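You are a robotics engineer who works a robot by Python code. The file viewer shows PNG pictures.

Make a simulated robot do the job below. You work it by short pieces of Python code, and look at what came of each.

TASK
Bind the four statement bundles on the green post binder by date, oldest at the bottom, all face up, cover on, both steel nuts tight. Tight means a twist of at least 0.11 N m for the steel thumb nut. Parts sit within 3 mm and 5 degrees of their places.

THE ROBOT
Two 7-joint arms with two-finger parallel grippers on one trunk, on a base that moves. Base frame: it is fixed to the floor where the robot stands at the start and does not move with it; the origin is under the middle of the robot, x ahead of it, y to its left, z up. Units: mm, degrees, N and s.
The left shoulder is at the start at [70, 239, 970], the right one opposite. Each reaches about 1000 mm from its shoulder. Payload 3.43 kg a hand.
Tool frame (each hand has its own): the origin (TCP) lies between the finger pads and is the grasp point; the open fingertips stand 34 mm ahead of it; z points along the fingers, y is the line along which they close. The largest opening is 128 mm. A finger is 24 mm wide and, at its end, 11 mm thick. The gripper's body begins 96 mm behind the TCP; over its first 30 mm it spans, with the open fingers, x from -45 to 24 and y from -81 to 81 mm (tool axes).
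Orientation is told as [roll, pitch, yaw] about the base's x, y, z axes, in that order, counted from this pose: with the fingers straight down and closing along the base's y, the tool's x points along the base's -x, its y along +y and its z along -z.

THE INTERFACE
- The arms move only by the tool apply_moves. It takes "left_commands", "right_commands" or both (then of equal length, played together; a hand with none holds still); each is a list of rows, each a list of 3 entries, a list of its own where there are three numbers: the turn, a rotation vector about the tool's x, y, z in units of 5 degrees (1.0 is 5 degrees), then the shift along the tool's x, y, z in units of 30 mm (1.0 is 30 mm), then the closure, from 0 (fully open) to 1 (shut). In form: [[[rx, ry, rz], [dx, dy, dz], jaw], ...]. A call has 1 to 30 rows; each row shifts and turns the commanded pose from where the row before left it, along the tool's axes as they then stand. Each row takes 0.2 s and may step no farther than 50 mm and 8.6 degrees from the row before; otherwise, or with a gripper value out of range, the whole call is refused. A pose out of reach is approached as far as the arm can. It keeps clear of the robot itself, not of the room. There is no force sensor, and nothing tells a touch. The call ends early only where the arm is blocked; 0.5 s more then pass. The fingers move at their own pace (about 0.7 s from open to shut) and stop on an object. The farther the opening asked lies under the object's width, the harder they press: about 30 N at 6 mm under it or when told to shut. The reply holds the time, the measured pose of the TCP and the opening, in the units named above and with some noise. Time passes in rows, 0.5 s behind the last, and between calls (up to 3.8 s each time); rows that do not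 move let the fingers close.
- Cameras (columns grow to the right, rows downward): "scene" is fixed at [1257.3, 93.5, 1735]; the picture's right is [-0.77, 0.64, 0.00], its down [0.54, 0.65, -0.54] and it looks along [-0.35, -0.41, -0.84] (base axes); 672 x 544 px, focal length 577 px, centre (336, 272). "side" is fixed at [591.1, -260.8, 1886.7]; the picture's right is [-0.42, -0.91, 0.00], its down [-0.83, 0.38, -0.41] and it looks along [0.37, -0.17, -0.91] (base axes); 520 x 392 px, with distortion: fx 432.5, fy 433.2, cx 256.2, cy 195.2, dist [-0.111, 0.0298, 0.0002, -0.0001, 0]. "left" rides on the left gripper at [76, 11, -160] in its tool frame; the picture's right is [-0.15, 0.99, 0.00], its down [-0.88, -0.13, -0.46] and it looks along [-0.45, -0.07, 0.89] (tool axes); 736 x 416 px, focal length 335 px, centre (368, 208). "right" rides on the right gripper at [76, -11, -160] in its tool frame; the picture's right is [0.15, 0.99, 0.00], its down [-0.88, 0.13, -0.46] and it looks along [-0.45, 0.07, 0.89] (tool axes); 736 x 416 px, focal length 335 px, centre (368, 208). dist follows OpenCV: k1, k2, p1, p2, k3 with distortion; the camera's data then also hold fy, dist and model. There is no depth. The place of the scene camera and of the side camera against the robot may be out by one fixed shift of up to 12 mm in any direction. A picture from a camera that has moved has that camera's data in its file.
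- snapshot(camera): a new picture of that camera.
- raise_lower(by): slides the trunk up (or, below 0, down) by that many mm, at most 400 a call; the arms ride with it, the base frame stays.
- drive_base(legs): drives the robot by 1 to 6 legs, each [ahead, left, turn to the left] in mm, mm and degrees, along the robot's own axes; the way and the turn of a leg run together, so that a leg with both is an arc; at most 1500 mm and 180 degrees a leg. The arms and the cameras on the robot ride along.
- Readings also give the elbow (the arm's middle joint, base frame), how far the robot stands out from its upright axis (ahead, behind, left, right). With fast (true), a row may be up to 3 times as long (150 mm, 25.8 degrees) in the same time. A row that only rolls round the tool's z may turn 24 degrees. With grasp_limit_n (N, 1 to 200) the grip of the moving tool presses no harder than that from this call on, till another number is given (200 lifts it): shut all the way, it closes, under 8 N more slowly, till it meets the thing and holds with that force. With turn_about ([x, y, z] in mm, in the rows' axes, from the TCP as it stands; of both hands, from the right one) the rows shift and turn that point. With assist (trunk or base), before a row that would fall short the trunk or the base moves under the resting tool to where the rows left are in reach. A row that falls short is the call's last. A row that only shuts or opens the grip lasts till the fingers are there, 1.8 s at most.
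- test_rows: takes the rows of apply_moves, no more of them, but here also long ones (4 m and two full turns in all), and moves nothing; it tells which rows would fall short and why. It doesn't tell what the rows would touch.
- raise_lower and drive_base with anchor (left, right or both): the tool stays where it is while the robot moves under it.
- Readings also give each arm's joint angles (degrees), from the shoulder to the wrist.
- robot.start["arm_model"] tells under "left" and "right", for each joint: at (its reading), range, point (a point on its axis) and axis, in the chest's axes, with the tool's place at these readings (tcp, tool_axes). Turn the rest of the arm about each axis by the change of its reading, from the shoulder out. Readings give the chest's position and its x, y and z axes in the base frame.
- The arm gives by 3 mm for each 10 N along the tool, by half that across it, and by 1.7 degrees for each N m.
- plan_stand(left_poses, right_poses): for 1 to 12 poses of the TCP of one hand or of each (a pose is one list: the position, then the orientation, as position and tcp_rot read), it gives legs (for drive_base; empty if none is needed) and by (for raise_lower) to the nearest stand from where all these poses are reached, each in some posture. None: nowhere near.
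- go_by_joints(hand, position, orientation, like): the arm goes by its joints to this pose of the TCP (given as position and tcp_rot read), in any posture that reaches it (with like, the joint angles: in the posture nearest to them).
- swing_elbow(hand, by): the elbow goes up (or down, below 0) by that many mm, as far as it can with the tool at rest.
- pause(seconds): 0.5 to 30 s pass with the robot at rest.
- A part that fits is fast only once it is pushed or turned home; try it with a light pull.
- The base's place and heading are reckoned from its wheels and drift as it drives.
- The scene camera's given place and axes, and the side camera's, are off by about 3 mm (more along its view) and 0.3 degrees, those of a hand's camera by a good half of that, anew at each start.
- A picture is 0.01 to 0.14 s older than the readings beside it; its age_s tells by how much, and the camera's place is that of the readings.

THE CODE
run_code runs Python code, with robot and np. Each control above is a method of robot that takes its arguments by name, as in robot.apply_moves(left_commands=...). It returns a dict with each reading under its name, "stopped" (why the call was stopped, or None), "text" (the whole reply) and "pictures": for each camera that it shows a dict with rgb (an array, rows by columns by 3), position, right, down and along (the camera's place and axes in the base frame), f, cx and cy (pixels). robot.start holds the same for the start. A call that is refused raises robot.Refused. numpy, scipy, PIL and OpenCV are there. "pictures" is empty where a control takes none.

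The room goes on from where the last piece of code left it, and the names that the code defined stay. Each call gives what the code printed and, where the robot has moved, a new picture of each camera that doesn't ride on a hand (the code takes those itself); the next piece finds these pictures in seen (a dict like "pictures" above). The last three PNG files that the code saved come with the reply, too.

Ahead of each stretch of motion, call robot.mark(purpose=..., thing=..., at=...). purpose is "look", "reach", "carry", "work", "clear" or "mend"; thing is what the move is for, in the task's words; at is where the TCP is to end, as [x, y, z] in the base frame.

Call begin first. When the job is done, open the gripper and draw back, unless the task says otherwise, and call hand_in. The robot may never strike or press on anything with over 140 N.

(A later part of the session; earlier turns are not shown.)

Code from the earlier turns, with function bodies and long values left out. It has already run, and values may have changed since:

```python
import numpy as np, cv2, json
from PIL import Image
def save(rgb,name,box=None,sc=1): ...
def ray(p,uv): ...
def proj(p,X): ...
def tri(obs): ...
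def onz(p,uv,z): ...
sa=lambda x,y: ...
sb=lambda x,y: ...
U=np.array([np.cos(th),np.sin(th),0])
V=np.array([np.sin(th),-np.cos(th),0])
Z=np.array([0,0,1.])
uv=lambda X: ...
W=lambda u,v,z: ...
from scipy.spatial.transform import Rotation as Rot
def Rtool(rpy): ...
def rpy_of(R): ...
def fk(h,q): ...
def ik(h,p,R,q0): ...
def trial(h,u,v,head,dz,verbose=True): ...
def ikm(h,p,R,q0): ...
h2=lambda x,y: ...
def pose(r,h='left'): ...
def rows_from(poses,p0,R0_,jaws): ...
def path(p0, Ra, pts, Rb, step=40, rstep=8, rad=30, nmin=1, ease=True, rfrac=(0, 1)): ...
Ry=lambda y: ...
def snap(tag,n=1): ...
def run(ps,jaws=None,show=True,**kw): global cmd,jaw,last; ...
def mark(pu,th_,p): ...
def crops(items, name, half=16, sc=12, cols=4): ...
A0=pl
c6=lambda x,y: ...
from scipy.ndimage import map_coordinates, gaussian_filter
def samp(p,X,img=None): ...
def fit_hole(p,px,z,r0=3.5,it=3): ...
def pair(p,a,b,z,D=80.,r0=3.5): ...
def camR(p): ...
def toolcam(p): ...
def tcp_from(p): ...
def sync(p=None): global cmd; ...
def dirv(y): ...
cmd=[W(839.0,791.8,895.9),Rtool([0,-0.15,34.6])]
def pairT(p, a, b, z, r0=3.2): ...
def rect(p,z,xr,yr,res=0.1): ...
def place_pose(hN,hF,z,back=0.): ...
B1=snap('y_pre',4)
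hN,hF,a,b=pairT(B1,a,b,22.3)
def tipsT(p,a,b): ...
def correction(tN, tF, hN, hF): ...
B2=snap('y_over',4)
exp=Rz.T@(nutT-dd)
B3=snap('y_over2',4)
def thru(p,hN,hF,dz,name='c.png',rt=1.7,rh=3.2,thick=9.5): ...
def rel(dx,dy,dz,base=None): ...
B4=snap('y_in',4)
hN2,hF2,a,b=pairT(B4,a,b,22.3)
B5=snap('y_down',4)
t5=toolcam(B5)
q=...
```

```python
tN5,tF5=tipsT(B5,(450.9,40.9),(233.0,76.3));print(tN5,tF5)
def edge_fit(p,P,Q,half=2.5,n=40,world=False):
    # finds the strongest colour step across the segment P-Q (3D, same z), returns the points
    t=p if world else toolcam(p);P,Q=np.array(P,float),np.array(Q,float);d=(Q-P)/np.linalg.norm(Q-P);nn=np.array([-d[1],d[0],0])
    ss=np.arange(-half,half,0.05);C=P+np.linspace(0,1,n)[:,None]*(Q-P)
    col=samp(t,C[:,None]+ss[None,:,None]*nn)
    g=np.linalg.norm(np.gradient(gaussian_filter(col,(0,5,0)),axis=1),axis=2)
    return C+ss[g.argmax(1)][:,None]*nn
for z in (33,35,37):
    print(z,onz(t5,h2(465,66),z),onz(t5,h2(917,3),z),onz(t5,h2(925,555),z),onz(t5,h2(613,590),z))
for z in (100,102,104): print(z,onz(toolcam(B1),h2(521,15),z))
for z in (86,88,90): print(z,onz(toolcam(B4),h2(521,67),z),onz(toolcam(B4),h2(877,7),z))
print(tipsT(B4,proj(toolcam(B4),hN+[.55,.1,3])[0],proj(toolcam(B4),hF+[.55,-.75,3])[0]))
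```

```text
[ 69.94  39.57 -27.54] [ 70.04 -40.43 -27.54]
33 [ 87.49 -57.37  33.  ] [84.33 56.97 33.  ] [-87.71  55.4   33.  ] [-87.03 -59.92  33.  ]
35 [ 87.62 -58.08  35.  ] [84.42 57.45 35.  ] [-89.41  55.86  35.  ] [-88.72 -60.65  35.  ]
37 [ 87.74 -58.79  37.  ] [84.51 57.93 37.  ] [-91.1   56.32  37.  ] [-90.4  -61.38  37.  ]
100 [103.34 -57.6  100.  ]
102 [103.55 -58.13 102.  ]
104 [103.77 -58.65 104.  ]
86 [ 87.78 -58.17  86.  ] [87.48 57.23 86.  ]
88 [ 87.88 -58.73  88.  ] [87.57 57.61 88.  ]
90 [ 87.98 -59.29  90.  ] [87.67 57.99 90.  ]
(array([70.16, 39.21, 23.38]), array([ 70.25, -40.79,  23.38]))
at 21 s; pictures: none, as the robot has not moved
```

```python
print([uv(onz(A0,q,842)) for q in (h2(736,258),h2(748,371))])
run([rel(0,0,2.5)])
mark('clear','JAN - MAR 2026 statement bundle',cmd[0]+[0,0,30])
run([tuple(cmd)],[0.0])
C1=snap('y_rel',3);save(C1['rgb'],'l0.png',None,2)
mark('reach','APR - JUN 2026 statement bundle',W(337,1024,864))
ps=path(*cmd,[cmd[0]+[0,0,75],W(420,1024,915),W(337,1024,900)],Ry(31.4),step=36,rad=35,rfrac=(.3,1))
print(robot.test_rows(left_commands=rows_from(ps,*cmd,[0]*99))['text'])
run(ps)
K1=snap('pink1',4);save(K1['rgb'],'l1.png',None,2)
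```

```text
[array([271.36, 983.26, 842.  ]), array([ 270.12, 1062.7 ,  842.  ])]
t 21.9 at [ 591.   1023.95  845.8 ] rot [0.1, -0.2, 32.7] err [1.41 0.32 4.32] w 104.2 q [106.5, 30.1, -105.7, 62.2, 105.7, -90.4, 119.0] stop None
t 22.5 at [ 591.16 1023.69  844.1 ] rot [0.0, -0.2, 32.7] err [1.57 0.06 2.62] w 128.1 q [106.3, 30.3, -105.7, 62.6, 105.6, -90.0, 119.2] stop None
every row is in reach
t 25.1 at [ 336.97 1023.43  899.8 ] rot [0.3, -0.3, 31.6] err [-0.03 -0.57 -0.2 ] w 128.2 q [108.5, 4.5, -101.6, 49.4, 110.3, -94.7, 131.6] stop None
at 25 s; pictures: scene, side, l0.png, l1.png
```

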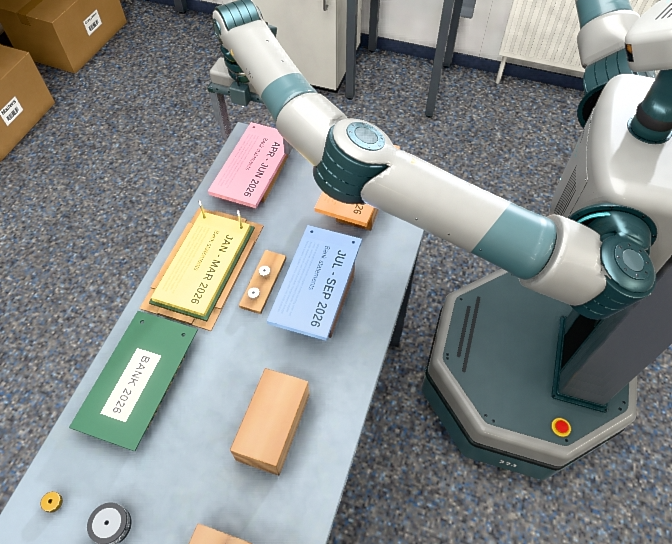

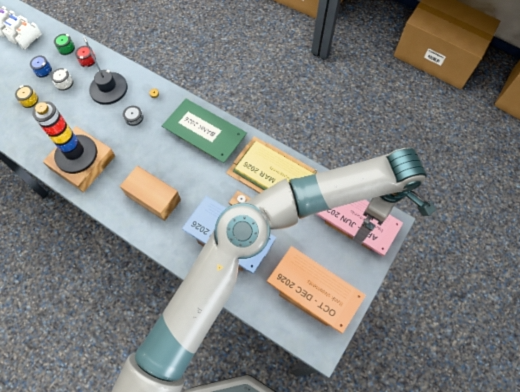

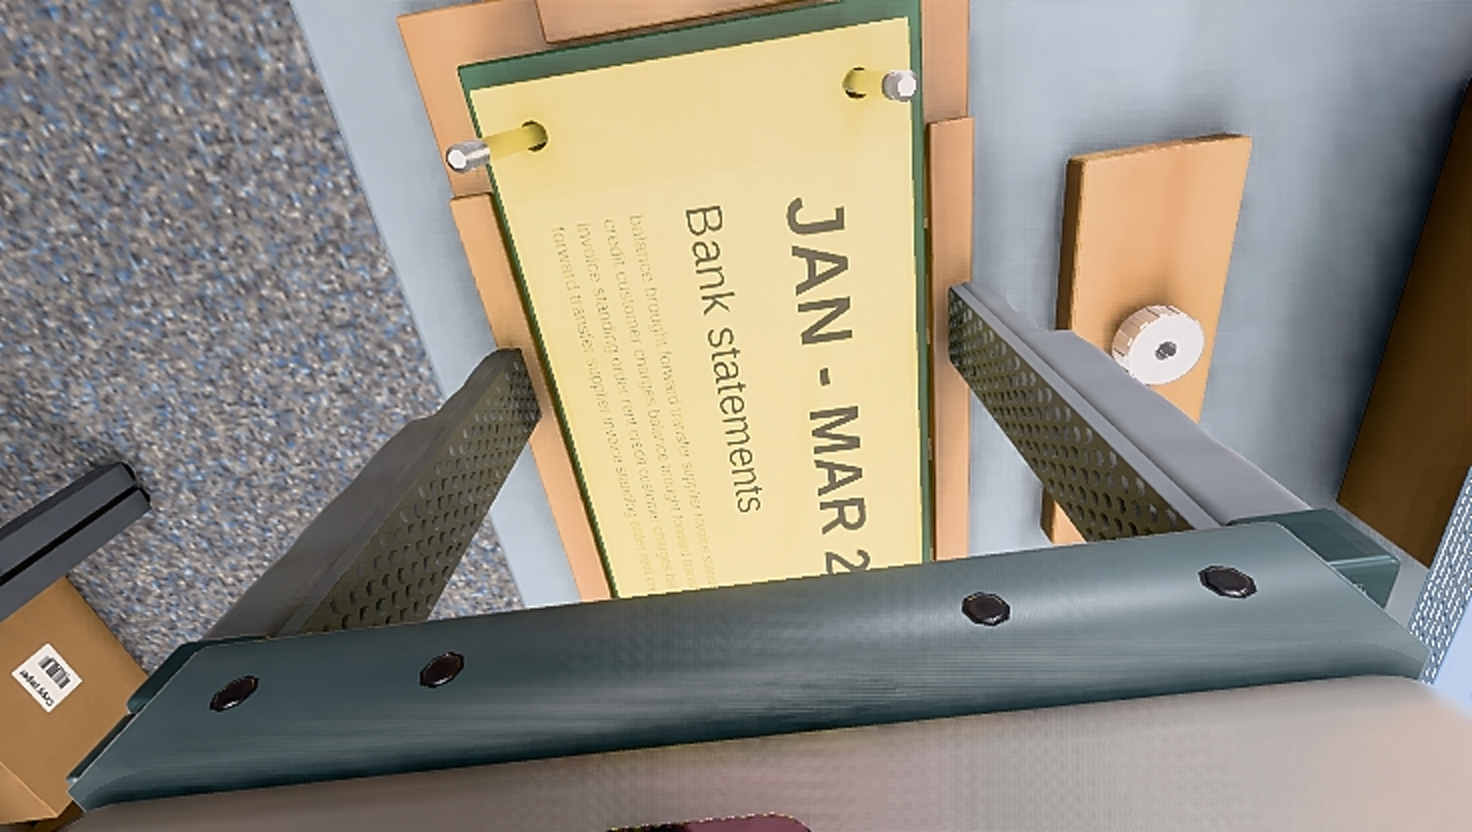

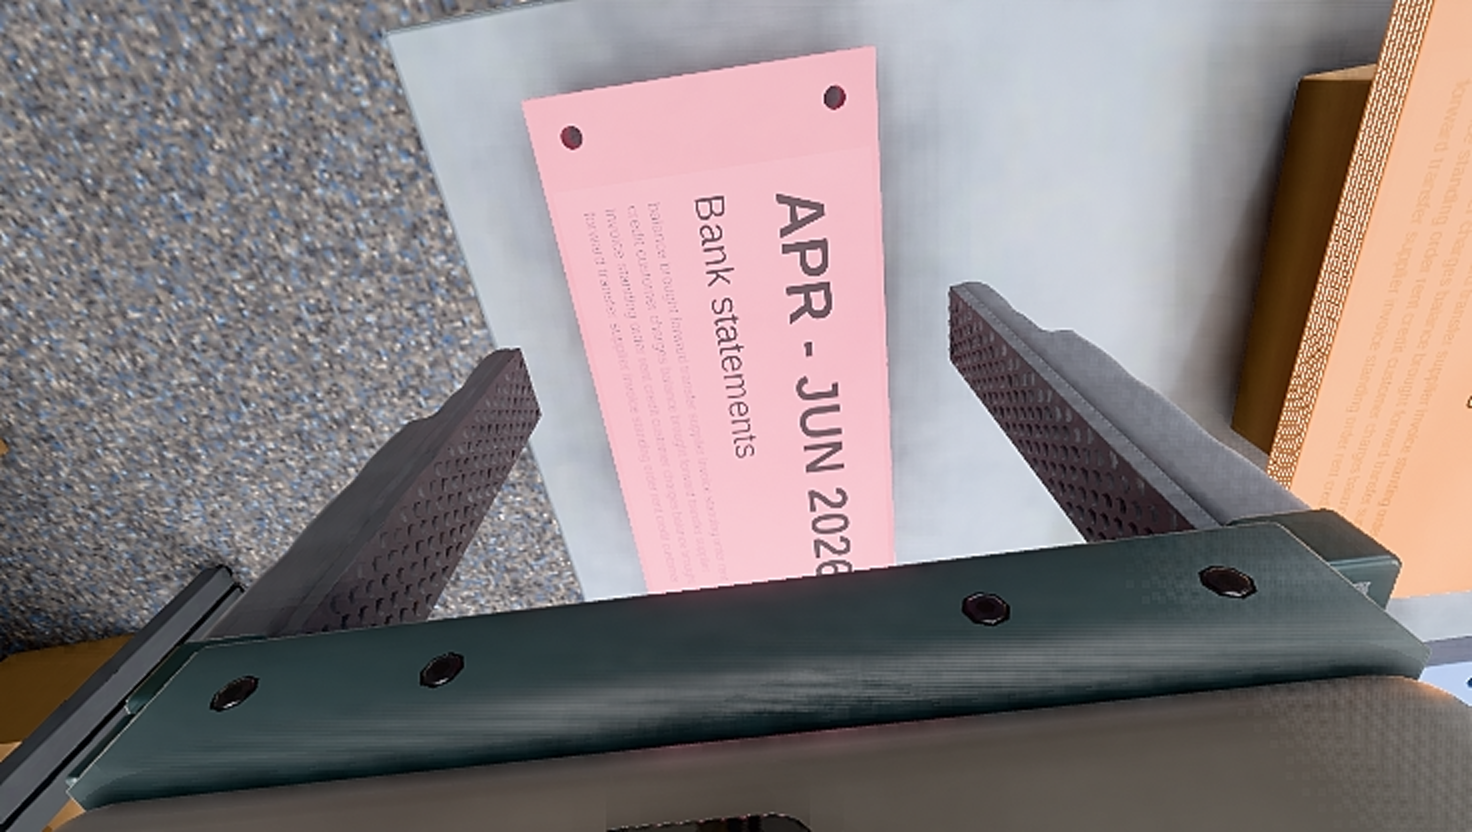

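```python
tN6,tF6=tipsT(C1,h2(902,86),h2(457,158));print('tips',tN6,tF6)
tC=toolcam(C1)
for z in (18,20,22): print(z,np.linalg.norm(onz(tC,h2(471,88),z)-onz(tC,h2(908,17),z)))
print('ref',np.linalg.norm(onz(t5,h2(477,88),22.4)-onz(t5,h2(906,17),22.4)))
KN,KF,ky,a,b=pair(K1,h2(834,97),h2(571,137),842,r0=3.2)
kN,kF,a,b=pairT(K1,a,b,58)
# thickness from the side face of the orange and the blue
def side_prof(p,vplane,u0,u1,z0,z1):
    us=np.arange(u0,u1,0.2);zs=np.arange(z1,z0,-0.05)
    X=us[None,:,None]*U+vplane(us)[None,:,None]*V+zs[:,None,None]*Z
    im=samp(p,X).astype(np.uint8).copy()
    for z in range(int(z0)+1,int(z1)):
        k=int((z1-z)/0.05);im[k,:30 if z%5 else 80]=(255,0,0)
    return im
e1,e2=uv(onz(B2,h2(1381,5),874)),uv(onz(B2,h2(1263,515),874));print(e1,e2)
o1,o2=uv(onz(K1,h2(1419,5),875)),uv(onz(K1,h2(1293,470),875));print(o1,o2)
Image.fromarray(np.hstack([side_prof(B2,lambda u:np.interp(u,[e1[0],e2[0]],[e1[1],e2[1]]),540,640,855,880),side_prof(K1,lambda u:np.interp(u,[o1[0],o2[0]],[o1[1],o2[1]]),280,380,855,880)])).save('c.png')
thru(K1,kN,kF,0,'d.png')
```

```text
tips [ 69.51  38.81 -30.68] [ 69.63 -41.19 -30.68]
18 103.4652658431614
20 104.62854412659408
22 105.79182241002675
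ref 104.1112804527576
px [416.83  48.34] [285.38  68.39] r 3.13 3.19 e 0.09 0.07 48 48 near [271.45 982.47 838.25] far [ 269.77 1062.46  838.25] yaw 31.10
px [416.84  48.33] [285.38  68.4 ] r 3.13 3.20 e 0.09 0.07 tool near [65.15 38.59 60.33] far [ 65.92 -41.41  60.33]
[521.97 851.82 874.  ] [679.71 846.9  874.  ]
[271.72 849.68 875.  ] [401.5  850.85 875.  ]
at 25 s; pictures: c.png, d.png
```

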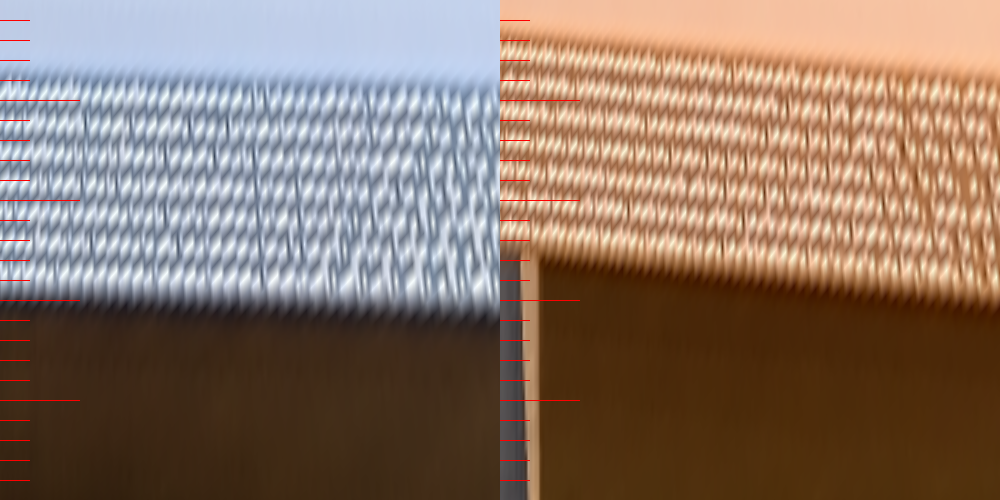

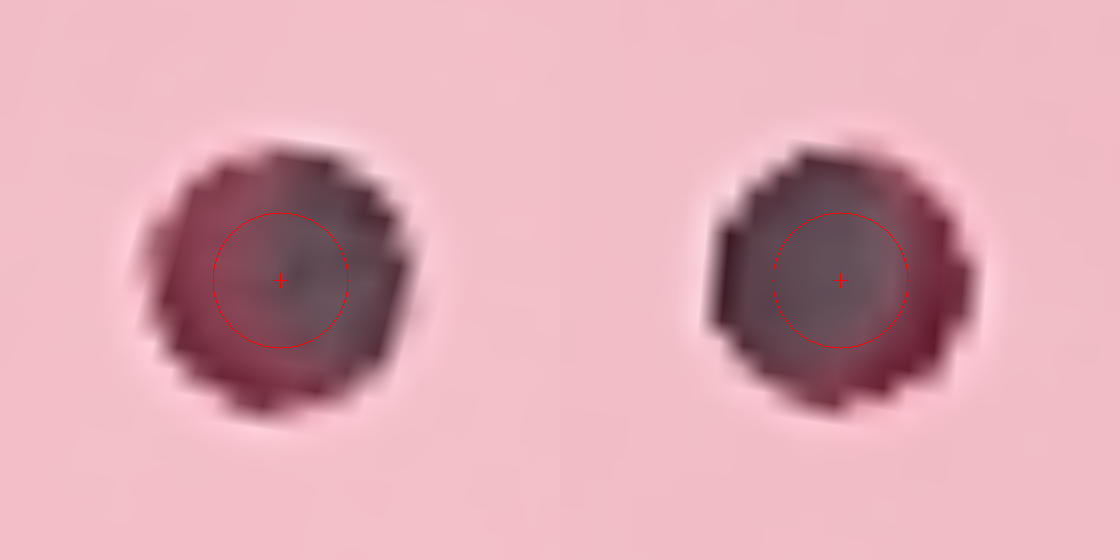

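```python
def grasp_pose(kN,kF,xh=66.,ztop=22.):
    w,d,Rz=correction(kN,kF,np.array([xh,39.42,ztop]),np.array([xh,-40.58,ztop]))
    print('turn %.2f'%w,'shift',d)
    return cmd[0]+cmd[1]@d,cmd[1]@Rz
g,R=grasp_pose(kN,kF)
mark('reach','APR - JUN 2026 statement bundle',g)
ps=path(*cmd,[g+[0,0,20],g],R,step=16,rad=10,rfrac=(0,.6))
run(ps)
run([tuple(cmd)],[1.0])
K2=snap('pink2',4);save(K2['rgb'],'l1.png',None,2)
q=proj(toolcam(K2),[[66,39.42,22],[66,-40.58,22]])
hN,hF,a,b=pairT(K2,q[0],q[1],22)
```

```text
turn 0.56 shift [-0.47 -1.47 38.33]
t 26.3 at [ 337.91 1025.32  862.2 ] rot [-0.1, -0.3, 30.9] err [ 0.46 -0.16  0.53] w 128.2 q [106.4, 5.9, -103.5, 53.1, 109.6, -90.5, 132.4] stop None
t 27.2 at [ 337.91 1025.32  862.1 ] rot [0.0, -0.3, 30.9] err [ 0.46 -0.16  0.43] w 104.8 q [106.3, 5.8, -103.5, 53.0, 109.6, -90.5, 132.4] stop None
px [427.11  45.5 ] [269.56  72.28] r 3.22 3.23 e 0.08 0.08 tool near [67.44 38.98 23.14] far [ 66.98 -41.02  23.14]
at 27 s; pictures: scene, side, l1.png
```

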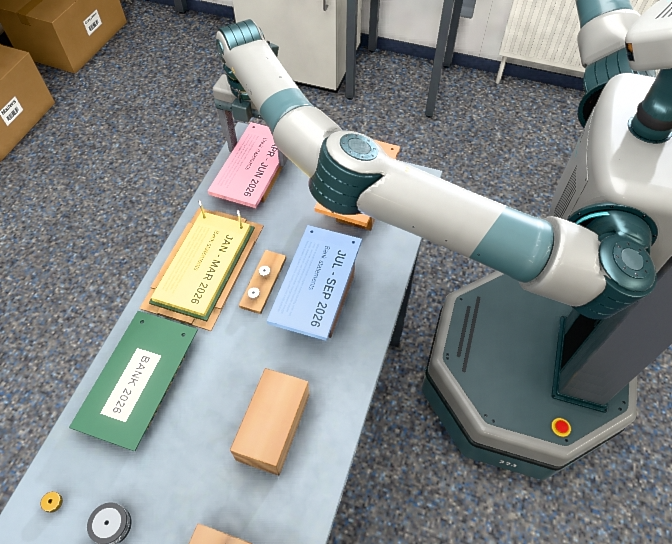

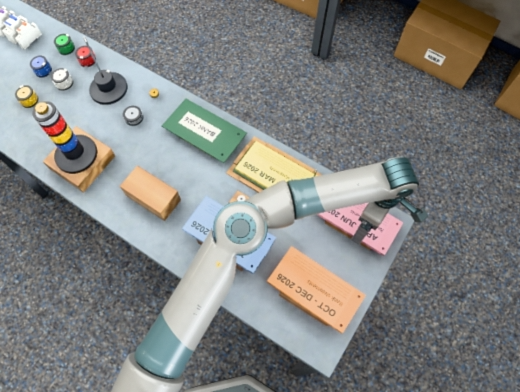

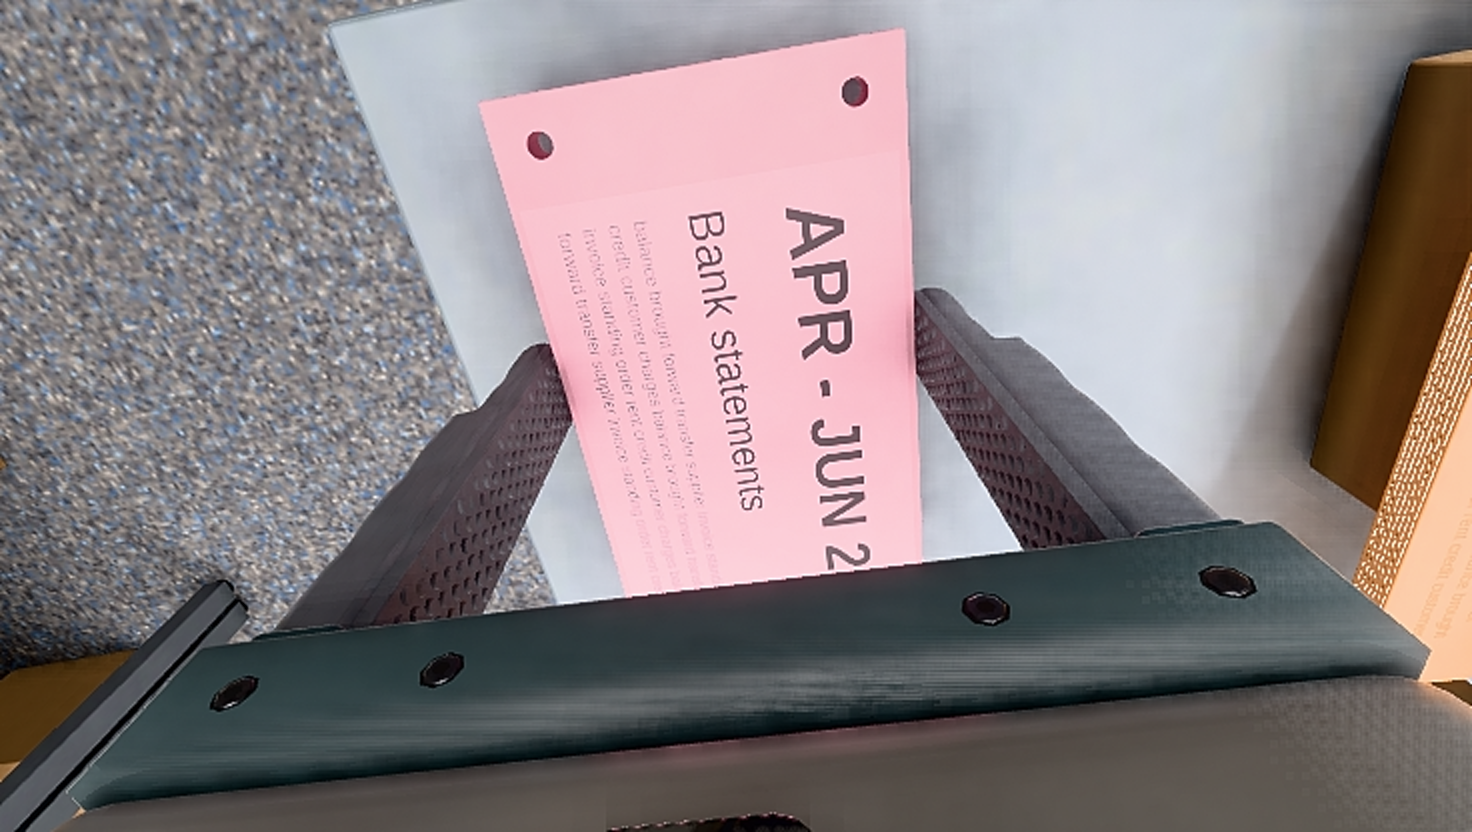

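```python
PN,PF=W(520.6,984.1,874.3),W(521.2,1064.1,874.3);PY=32.72
p,R=place_pose(hN,hF,874.3+hN[2]+12+3.5,0)
print(uv(p),rpy_of(R))
mark('carry','APR - JUN 2026 statement bundle',place_pose(hN,hF,860)[0])
up=cmd[0].copy();up[2]=927
ps=path(*cmd,[up,p+[0,0,13]-20*U,p],R,step=30,rad=22,rfrac=(.2,.9))
run(ps)
K3=snap('pink3',4);save(K3['rgb'],'l1.png',None,2)
def over(p,hN,hF,a,b):
    t=toolcam(p);pp,RR=tcp_from(p)
    tz=pp[2]-874.3
    q=fit_hole(p,proj(p,W(599.3,904.3,827.5))[0],827.5,r0=2.6)
    n=onz(t,q[0],tz+47.8)
    print('tips z in tool %.1f'%tz,'nut says tips mid at',n[:2]+np.array([80.13,-120.6]),'holes mid',(hN+hF)/2,'pose says',RR.T@((PN+PF)/2-pp))
    return tz
hN_,hF_,a,b=pairT(K3,a,b,23)
tz=over(K3,hN,hF,a,b)
thru(K3,hN,hF,tz-hN[2])
```

```text
[ 588.11 1022.97  912.94] [ 0.    0.   32.39]
t 30.1 at [ 587.24 1023.34  913.4 ] rot [0.1, -0.2, 32.6] err [-0.87  0.37  0.46] w 104.8 q [111.3, 27.9, -105.0, 57.7, 108.1, -96.0, 116.9] stop None
px [427.13  45.27] [269.44  72.26] r 3.22 3.16 e 0.21 0.33 tool near [67.55 38.97 22.97] far [ 67.01 -41.03  22.97]
tips z in tool 37.6 nut says tips mid at [66.53 -1.37] holes mid [67.21 -1.02 23.14] pose says [65.63 -0.62 37.44]
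at 30 s; pictures: scene, side, l1.png, c.png
```

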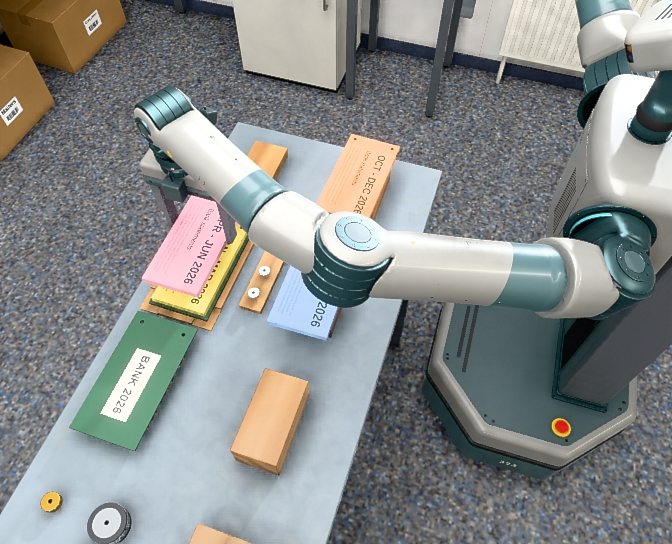

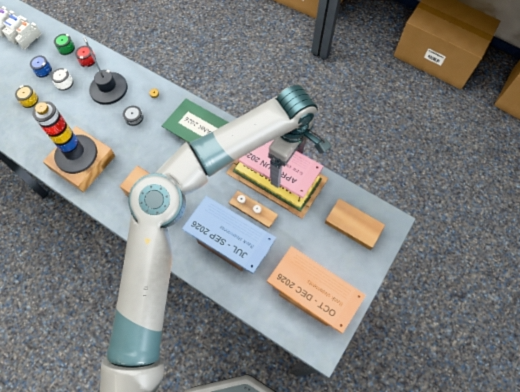

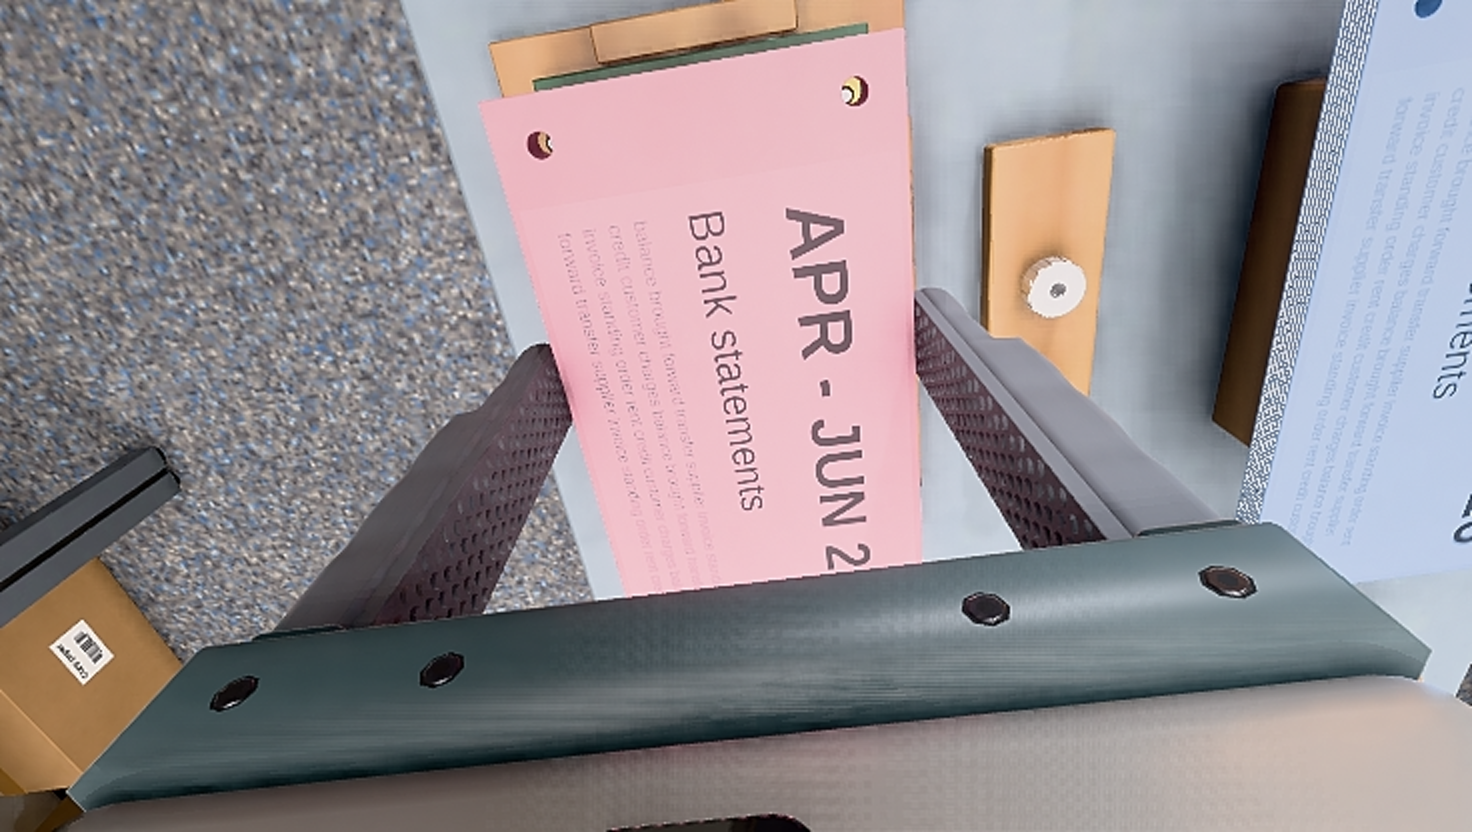

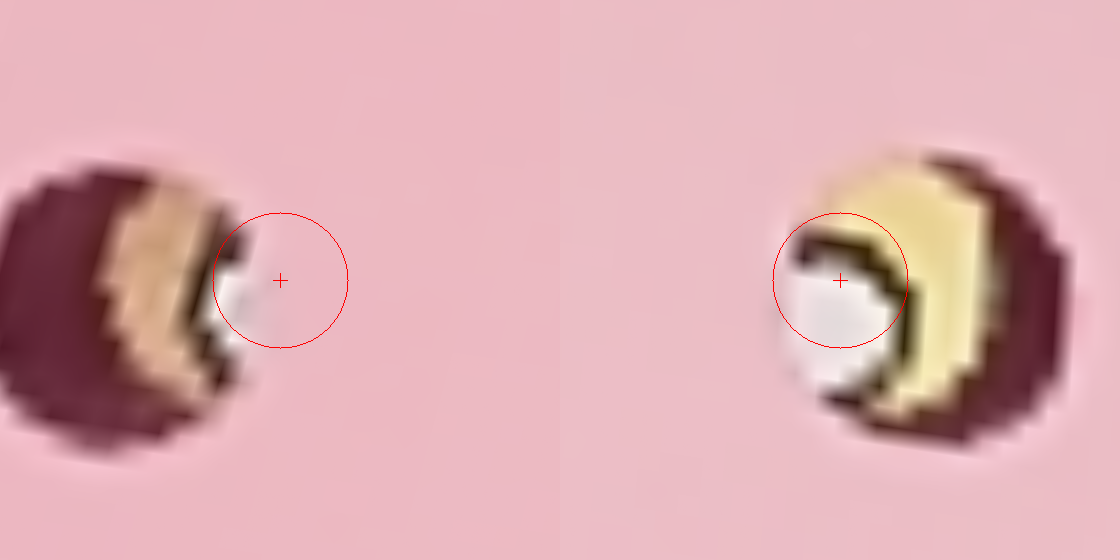

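```python
run([rel(-0.7,-0.3,1.0),rel(-0.7,-0.3,3.5),rel(-0.5,-0.3,7.5),rel(-0.4,-0.3,13)])
K4=snap('pink4',4)
hN_,hF_,a,b=pairT(K4,a,b,23)
tz=over(K4,hN,hF,a,b)
thru(K4,hN,hF,tz-hN[2])
```

```text
t 31.5 at [ 589.64 1023.68  900.7 ] rot [0.1, -0.1, 32.6] err [1.13 0.41 0.76] w 104.8 q [110.4, 28.6, -104.9, 58.8, 107.6, -95.0, 117.3] stop None
px [427.14  45.33] [269.45  72.24] r 3.18 3.15 e 0.33 0.32 tool near [67.52 38.97 22.98] far [ 67.01 -41.02  22.98]
tips z in tool 26.9 nut says tips mid at [68.11 -0.81] holes mid [67.21 -1.02 23.14] pose says [69.35 -0.79 26.72]
at 32 s; pictures: scene, side, c.png
```

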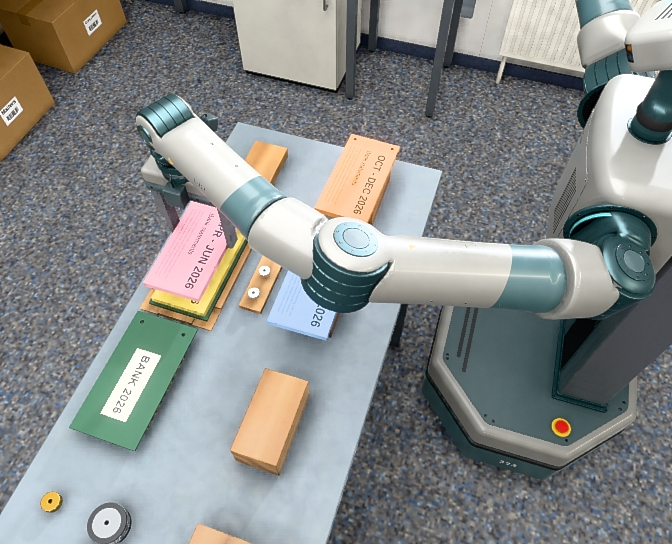

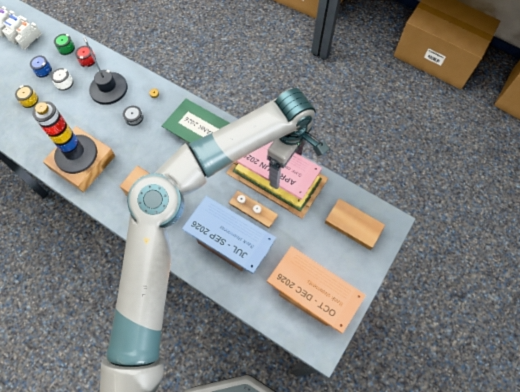

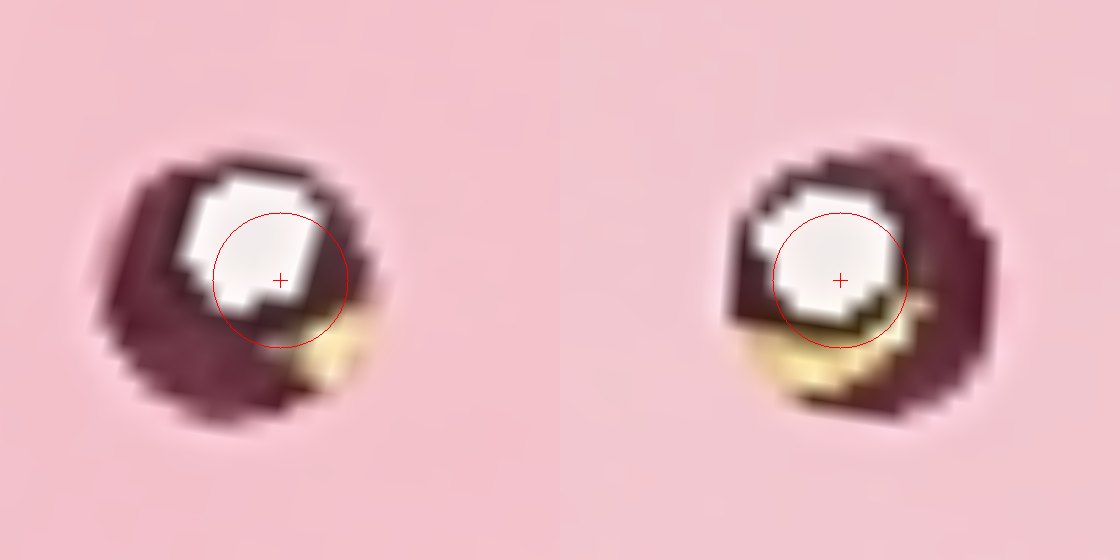

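```python
run([rel(1.2,-0.4,z) for z in (6,16,27,36,40.5)])
K5=snap('pink5',2)
mark('clear','APR - JUN 2026 statement bundle',cmd[0]+[0,0,30])
run([tuple(cmd)],[0.0])
K6=snap('pink6',3);save(np.vstack([K5['rgb'][:200],K6['rgb'][:200]]),'l0.png',None,2)
mark('reach','JUL - SEP 2026 statement bundle',W(586,794,897))
up=cmd[0].copy();up[2]=930
ps=path(*cmd,[up,W(586,794,932)],Ry(33.9),step=36,rad=40,rfrac=(.3,1))
run(ps)
J1=snap('blue1',4);save(J1['rgb'],'l1.png',None,2)
q=proj(J1,[W(518.5,756,874),W(520.5,836,874)]);print(q)
kN,kF,a,b=pairT(J1,q[0],q[1],58)
thru(J1,kN,kF,0,'d.png')
```

```text
t 33.0 at [ 588.46 1024.23  859.8 ] rot [0.1, -0.2, 32.6] err [1.15 0.56 0.36] w 104.8 q [108.0, 29.5, -106.3, 61.6, 106.8, -91.2, 118.7] stop None
t 33.5 at [ 588.43 1024.09  860.3 ] rot [0.1, -0.2, 32.6] err [1.12 0.42 0.86] w 127.4 q [108.0, 29.5, -106.3, 61.5, 106.9, -91.2, 118.7] stop None
t 35.9 at [586.9  794.44 931.2 ] rot [-0.2, -0.3, 33.7] err [ 0.9   0.44 -0.8 ] w 127.4 q [124.1, 51.3, -104.0, 110.9, 113.6, -94.9, 147.8] stop None
[[420.32  44.22]
 [286.    66.15]]
px [419.55  45.14] [286.1   66.96] r 3.22 3.24 e 0.10 0.09 tool near [66.73 39.92 57.4 ] far [ 66.77 -40.08  57.4 ]
at 36 s; pictures: scene, side, l0.png, l1.png, d.png
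```

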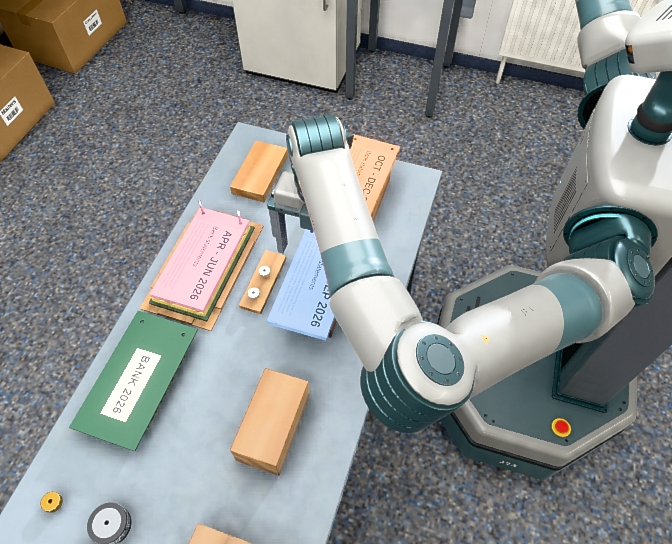

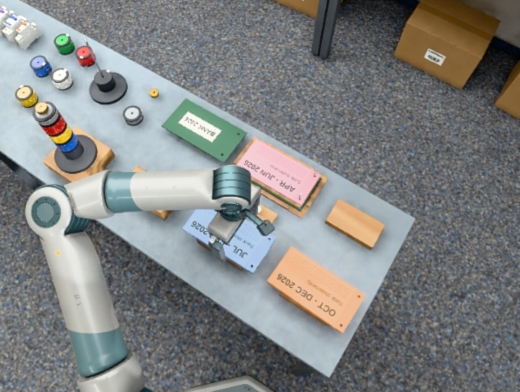

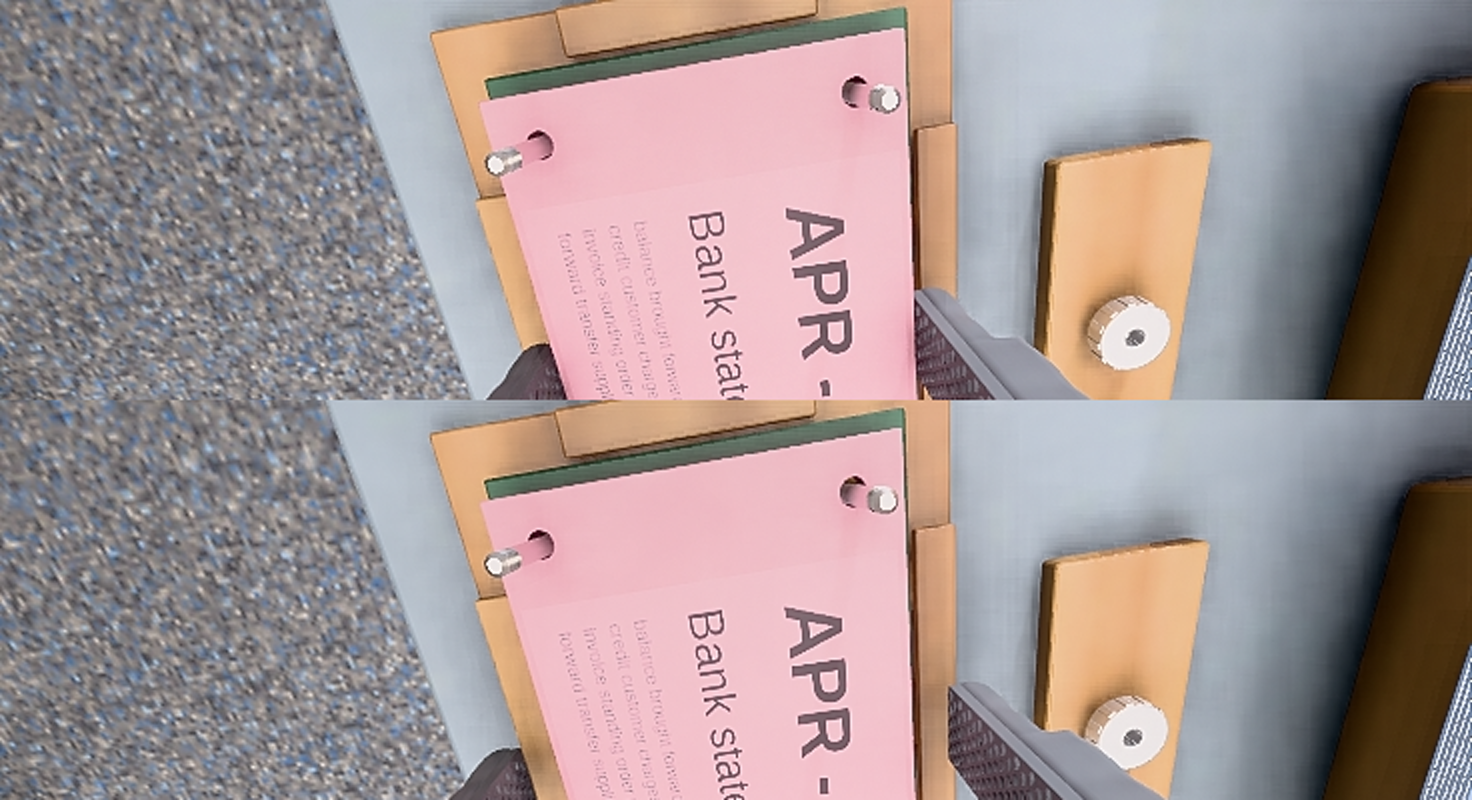

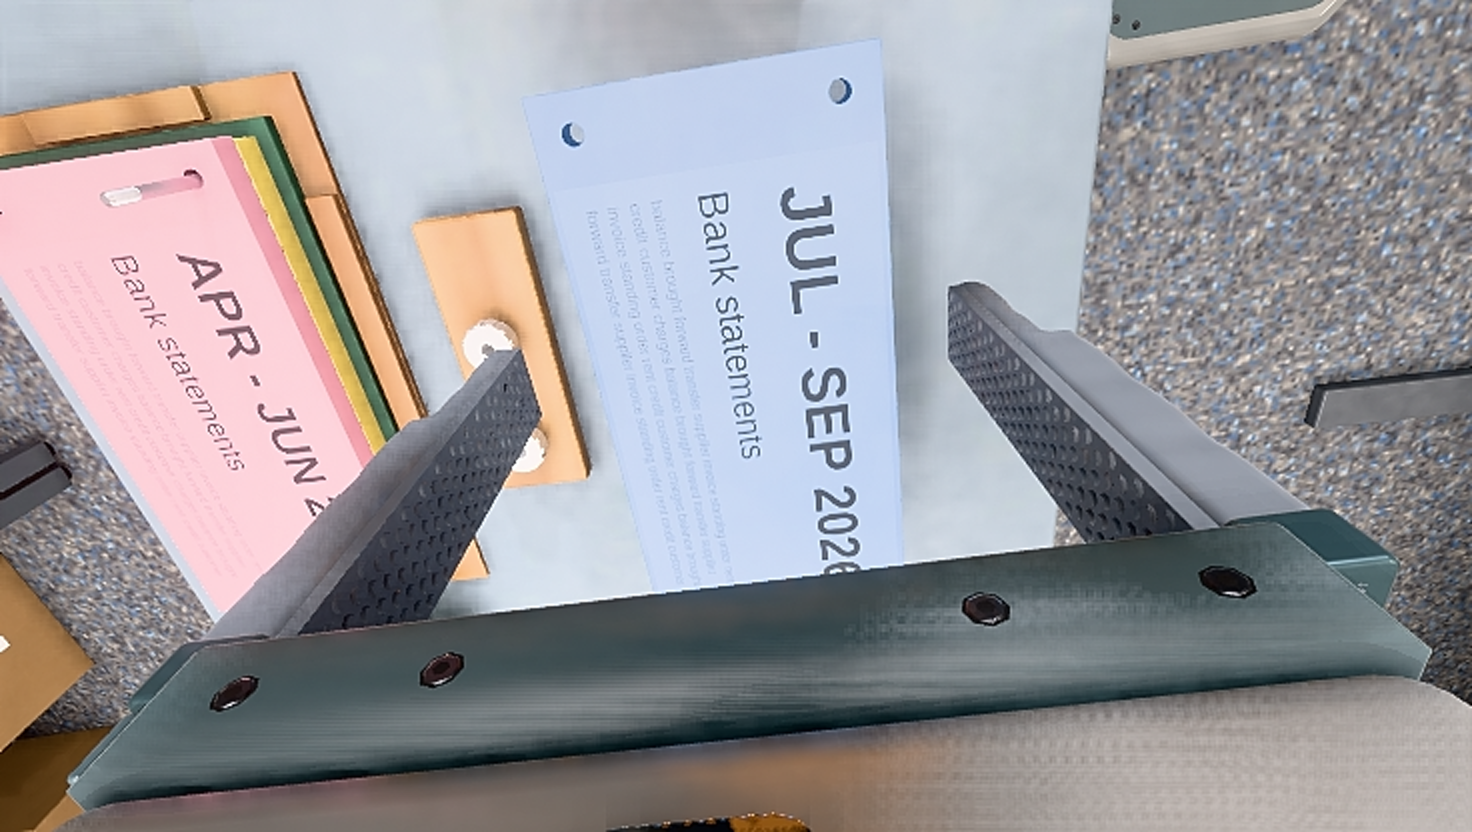

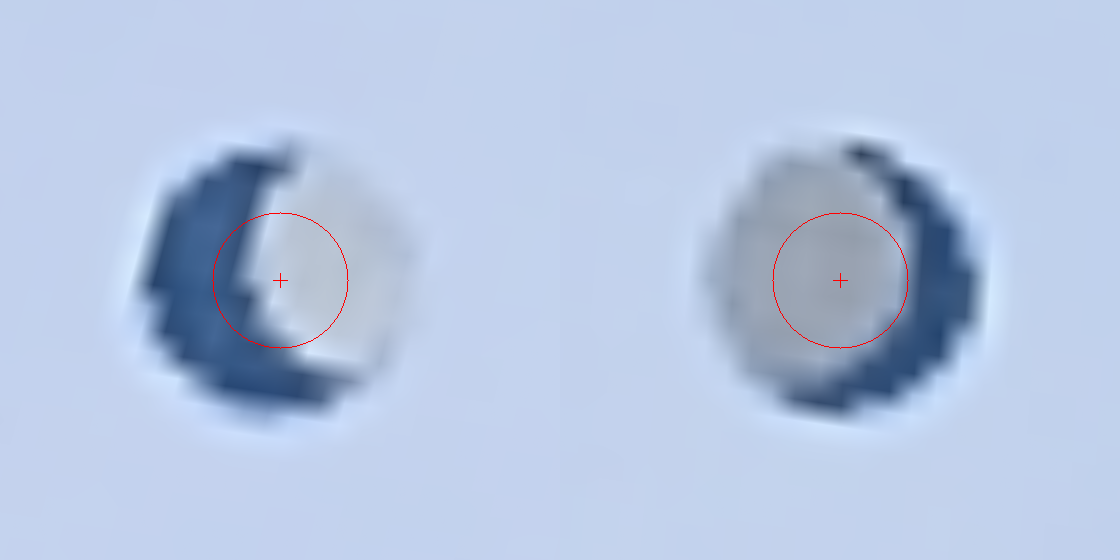

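```python
g,R=grasp_pose(kN,kF,xh=66.5,ztop=22)
mark('reach','JUL - SEP 2026 statement bundle',g)
run(path(*cmd,[g],R,step=16))
r=run([tuple(cmd)],[1.0])
J2=snap('blue2',4)
q=proj(toolcam(J2),[[66.5,39.42,22],[66.5,-40.58,22]])
hN,hF,a,b=pairT(J2,q[0],q[1],22)
assert 102<r['left_width']<107 and 19<hN[2]<26
p,R=place_pose(hN,hF,874.3+hN[2]+12+3.5,-0.7)
print(uv(p),rpy_of(R))
mark('carry','JUL - SEP 2026 statement bundle',place_pose(hN,hF,872)[0])
up=cmd[0].copy();up[2]=926
ps=path(*cmd,[up,p+[0,0,13]-20*V,p],R,step=30,rad=20,rfrac=(.2,.9))
run(ps)
J3=snap('blue3',4);save(J3['rgb'],'l1.png',None,2)
hN_,hF_,a,b=pairT(J3,a,b,23)
tz=over(J3,hN,hF,a,b)
thru(J3,hN,hF,tz-hN[2])
```

```text
turn 0.02 shift [ 0.25  0.47 35.4 ]
t 37.4 at [587.07 793.25 896.5 ] rot [-0.1, -0.3, 33.7] err [ 1.33 -0.29 -0.1 ] w 127.4 q [121.0, 52.3, -104.8, 113.6, 110.7, -92.1, 148.9] stop None
t 38.3 at [587.01 792.97 896.4 ] rot [0.0, -0.3, 33.9] err [ 1.27 -0.56 -0.2 ] w 104.5 q [121.0, 52.4, -104.8, 113.6, 110.7, -92.1, 149.2] stop None
px [429.02  47.86] [270.88  72.56] r 3.24 3.32 e 0.10 0.08 tool near [66.28 39.75 22.6 ] far [ 66.78 -40.24  22.6 ]
[ 586.72 1022.96  912.4 ] [ 0.    0.   33.08]
t 40.9 at [ 587.47 1022.42  912.3 ] rot [0.1, -0.2, 33.5] err [ 0.75 -0.53 -0.1 ] w 104.5 q [111.3, 27.9, -104.7, 57.6, 107.9, -96.3, 117.7] stop None
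px [429.86  47.7 ] [270.65  72.57] r 2.93 3.19 e 0.59 0.28 tool near [66.35 39.97 21.4 ] far [ 66.85 -40.03  21.4 ]
tips z in tool 37.5 nut says tips mid at [64.83 -1.59] holes mid [66.53 -0.25 22.6 ] pose says [65.56 -1.3  37.34]
at 41 s; pictures: scene, side, l1.png, c.png
```

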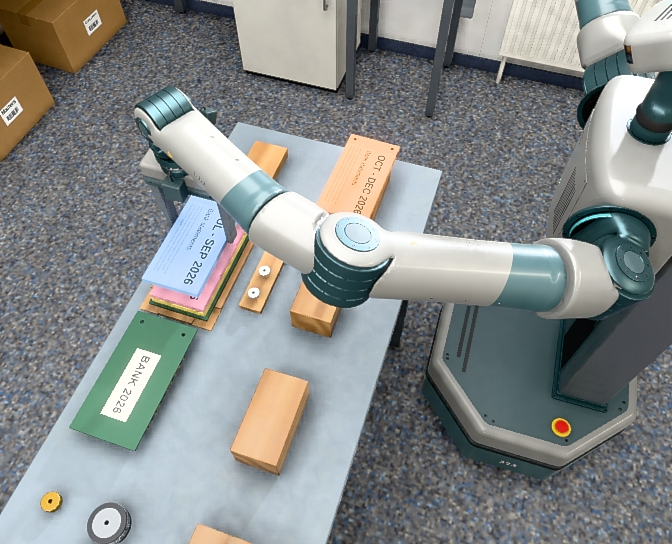

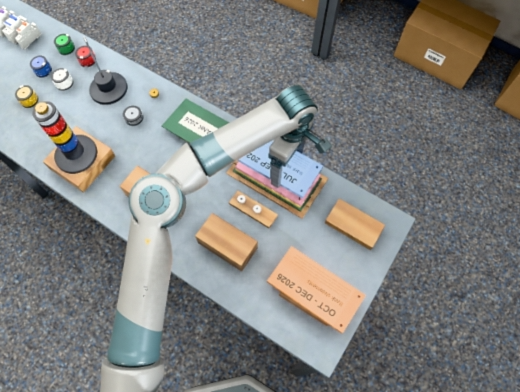

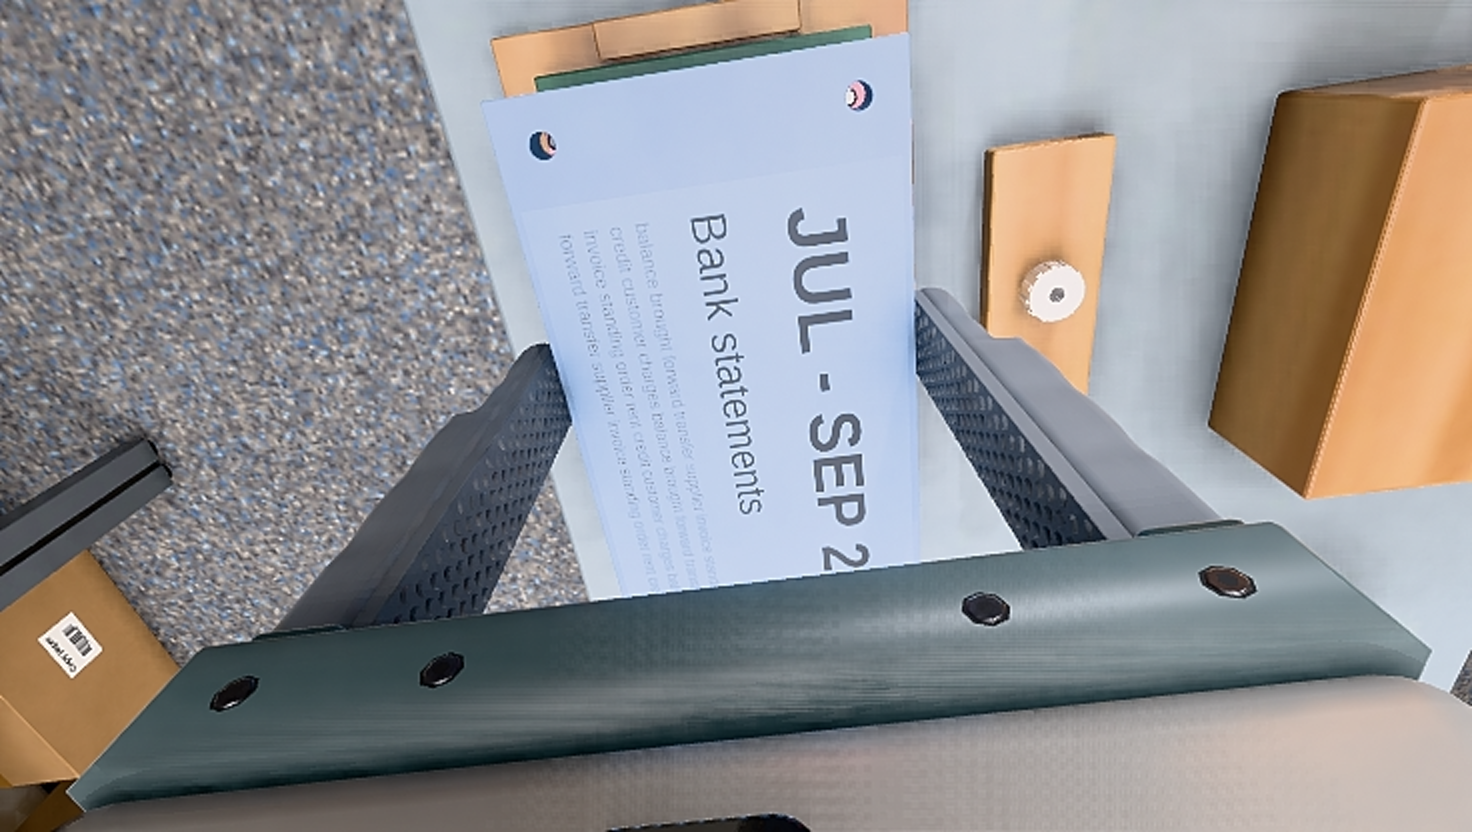

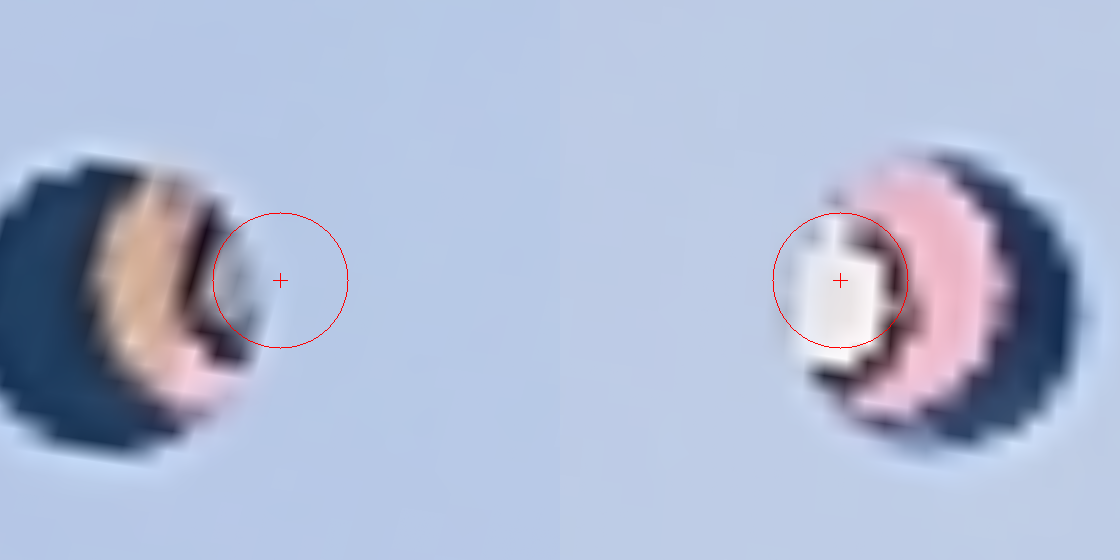

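```python
def adj(w,dx,dy):
    Rz=Rot.from_euler('z',w,degrees=True).as_matrix();m=(hN+hF)/2*[1,1,0]
    return [cmd[0]+cmd[1]@(m-Rz@m+np.array([dx,dy,0])),cmd[1]@Rz]
bs=adj(0.4,0,-0.3)
run([rel(0,0,1.0,bs),rel(0,0,3.5,bs),rel(.2,0,7.5,bs),rel(.3,0,13,bs)])
J4=snap('blue4',4)
hN_,hF_,a,b=pairT(J4,a,b,23)
tz=over(J4,hN,hF,a,b)
thru(J4,hN,hF,tz-hN[2])
print('pink top',tipsT(K6,h2(884,99),h2(496,165)),[np.linalg.norm(onz(toolcam(K6),h2(481,103),z)-onz(toolcam(K6),h2(902,28),z)) for z in (22,24,26)])
```

```text
t 42.2 at [ 587.09 1024.9   900.8 ] rot [0.1, -0.1, 33.0] err [0.66 1.18 1.4 ] w 104.5 q [110.3, 28.2, -104.6, 58.2, 107.4, -95.5, 117.5] stop None
px [429.2   47.65] [270.74  72.68] r 3.11 3.21 e 0.23 0.24 tool near [66.38 39.78 22.19] far [ 66.75 -40.22  22.19]
tips z in tool 26.3 nut says tips mid at [65.75 -0.21] holes mid [66.53 -0.25 22.6 ] pose says [65.81  1.53 26.13]
pink top (array([ 66.85,  39.11, -12.69]), array([ 66.29, -40.89, -12.69])) [np.float64(102.97392252516882), np.float64(104.10621541042735), np.float64(105.23850829568588)]
at 42 s; pictures: scene, side, c.png
```

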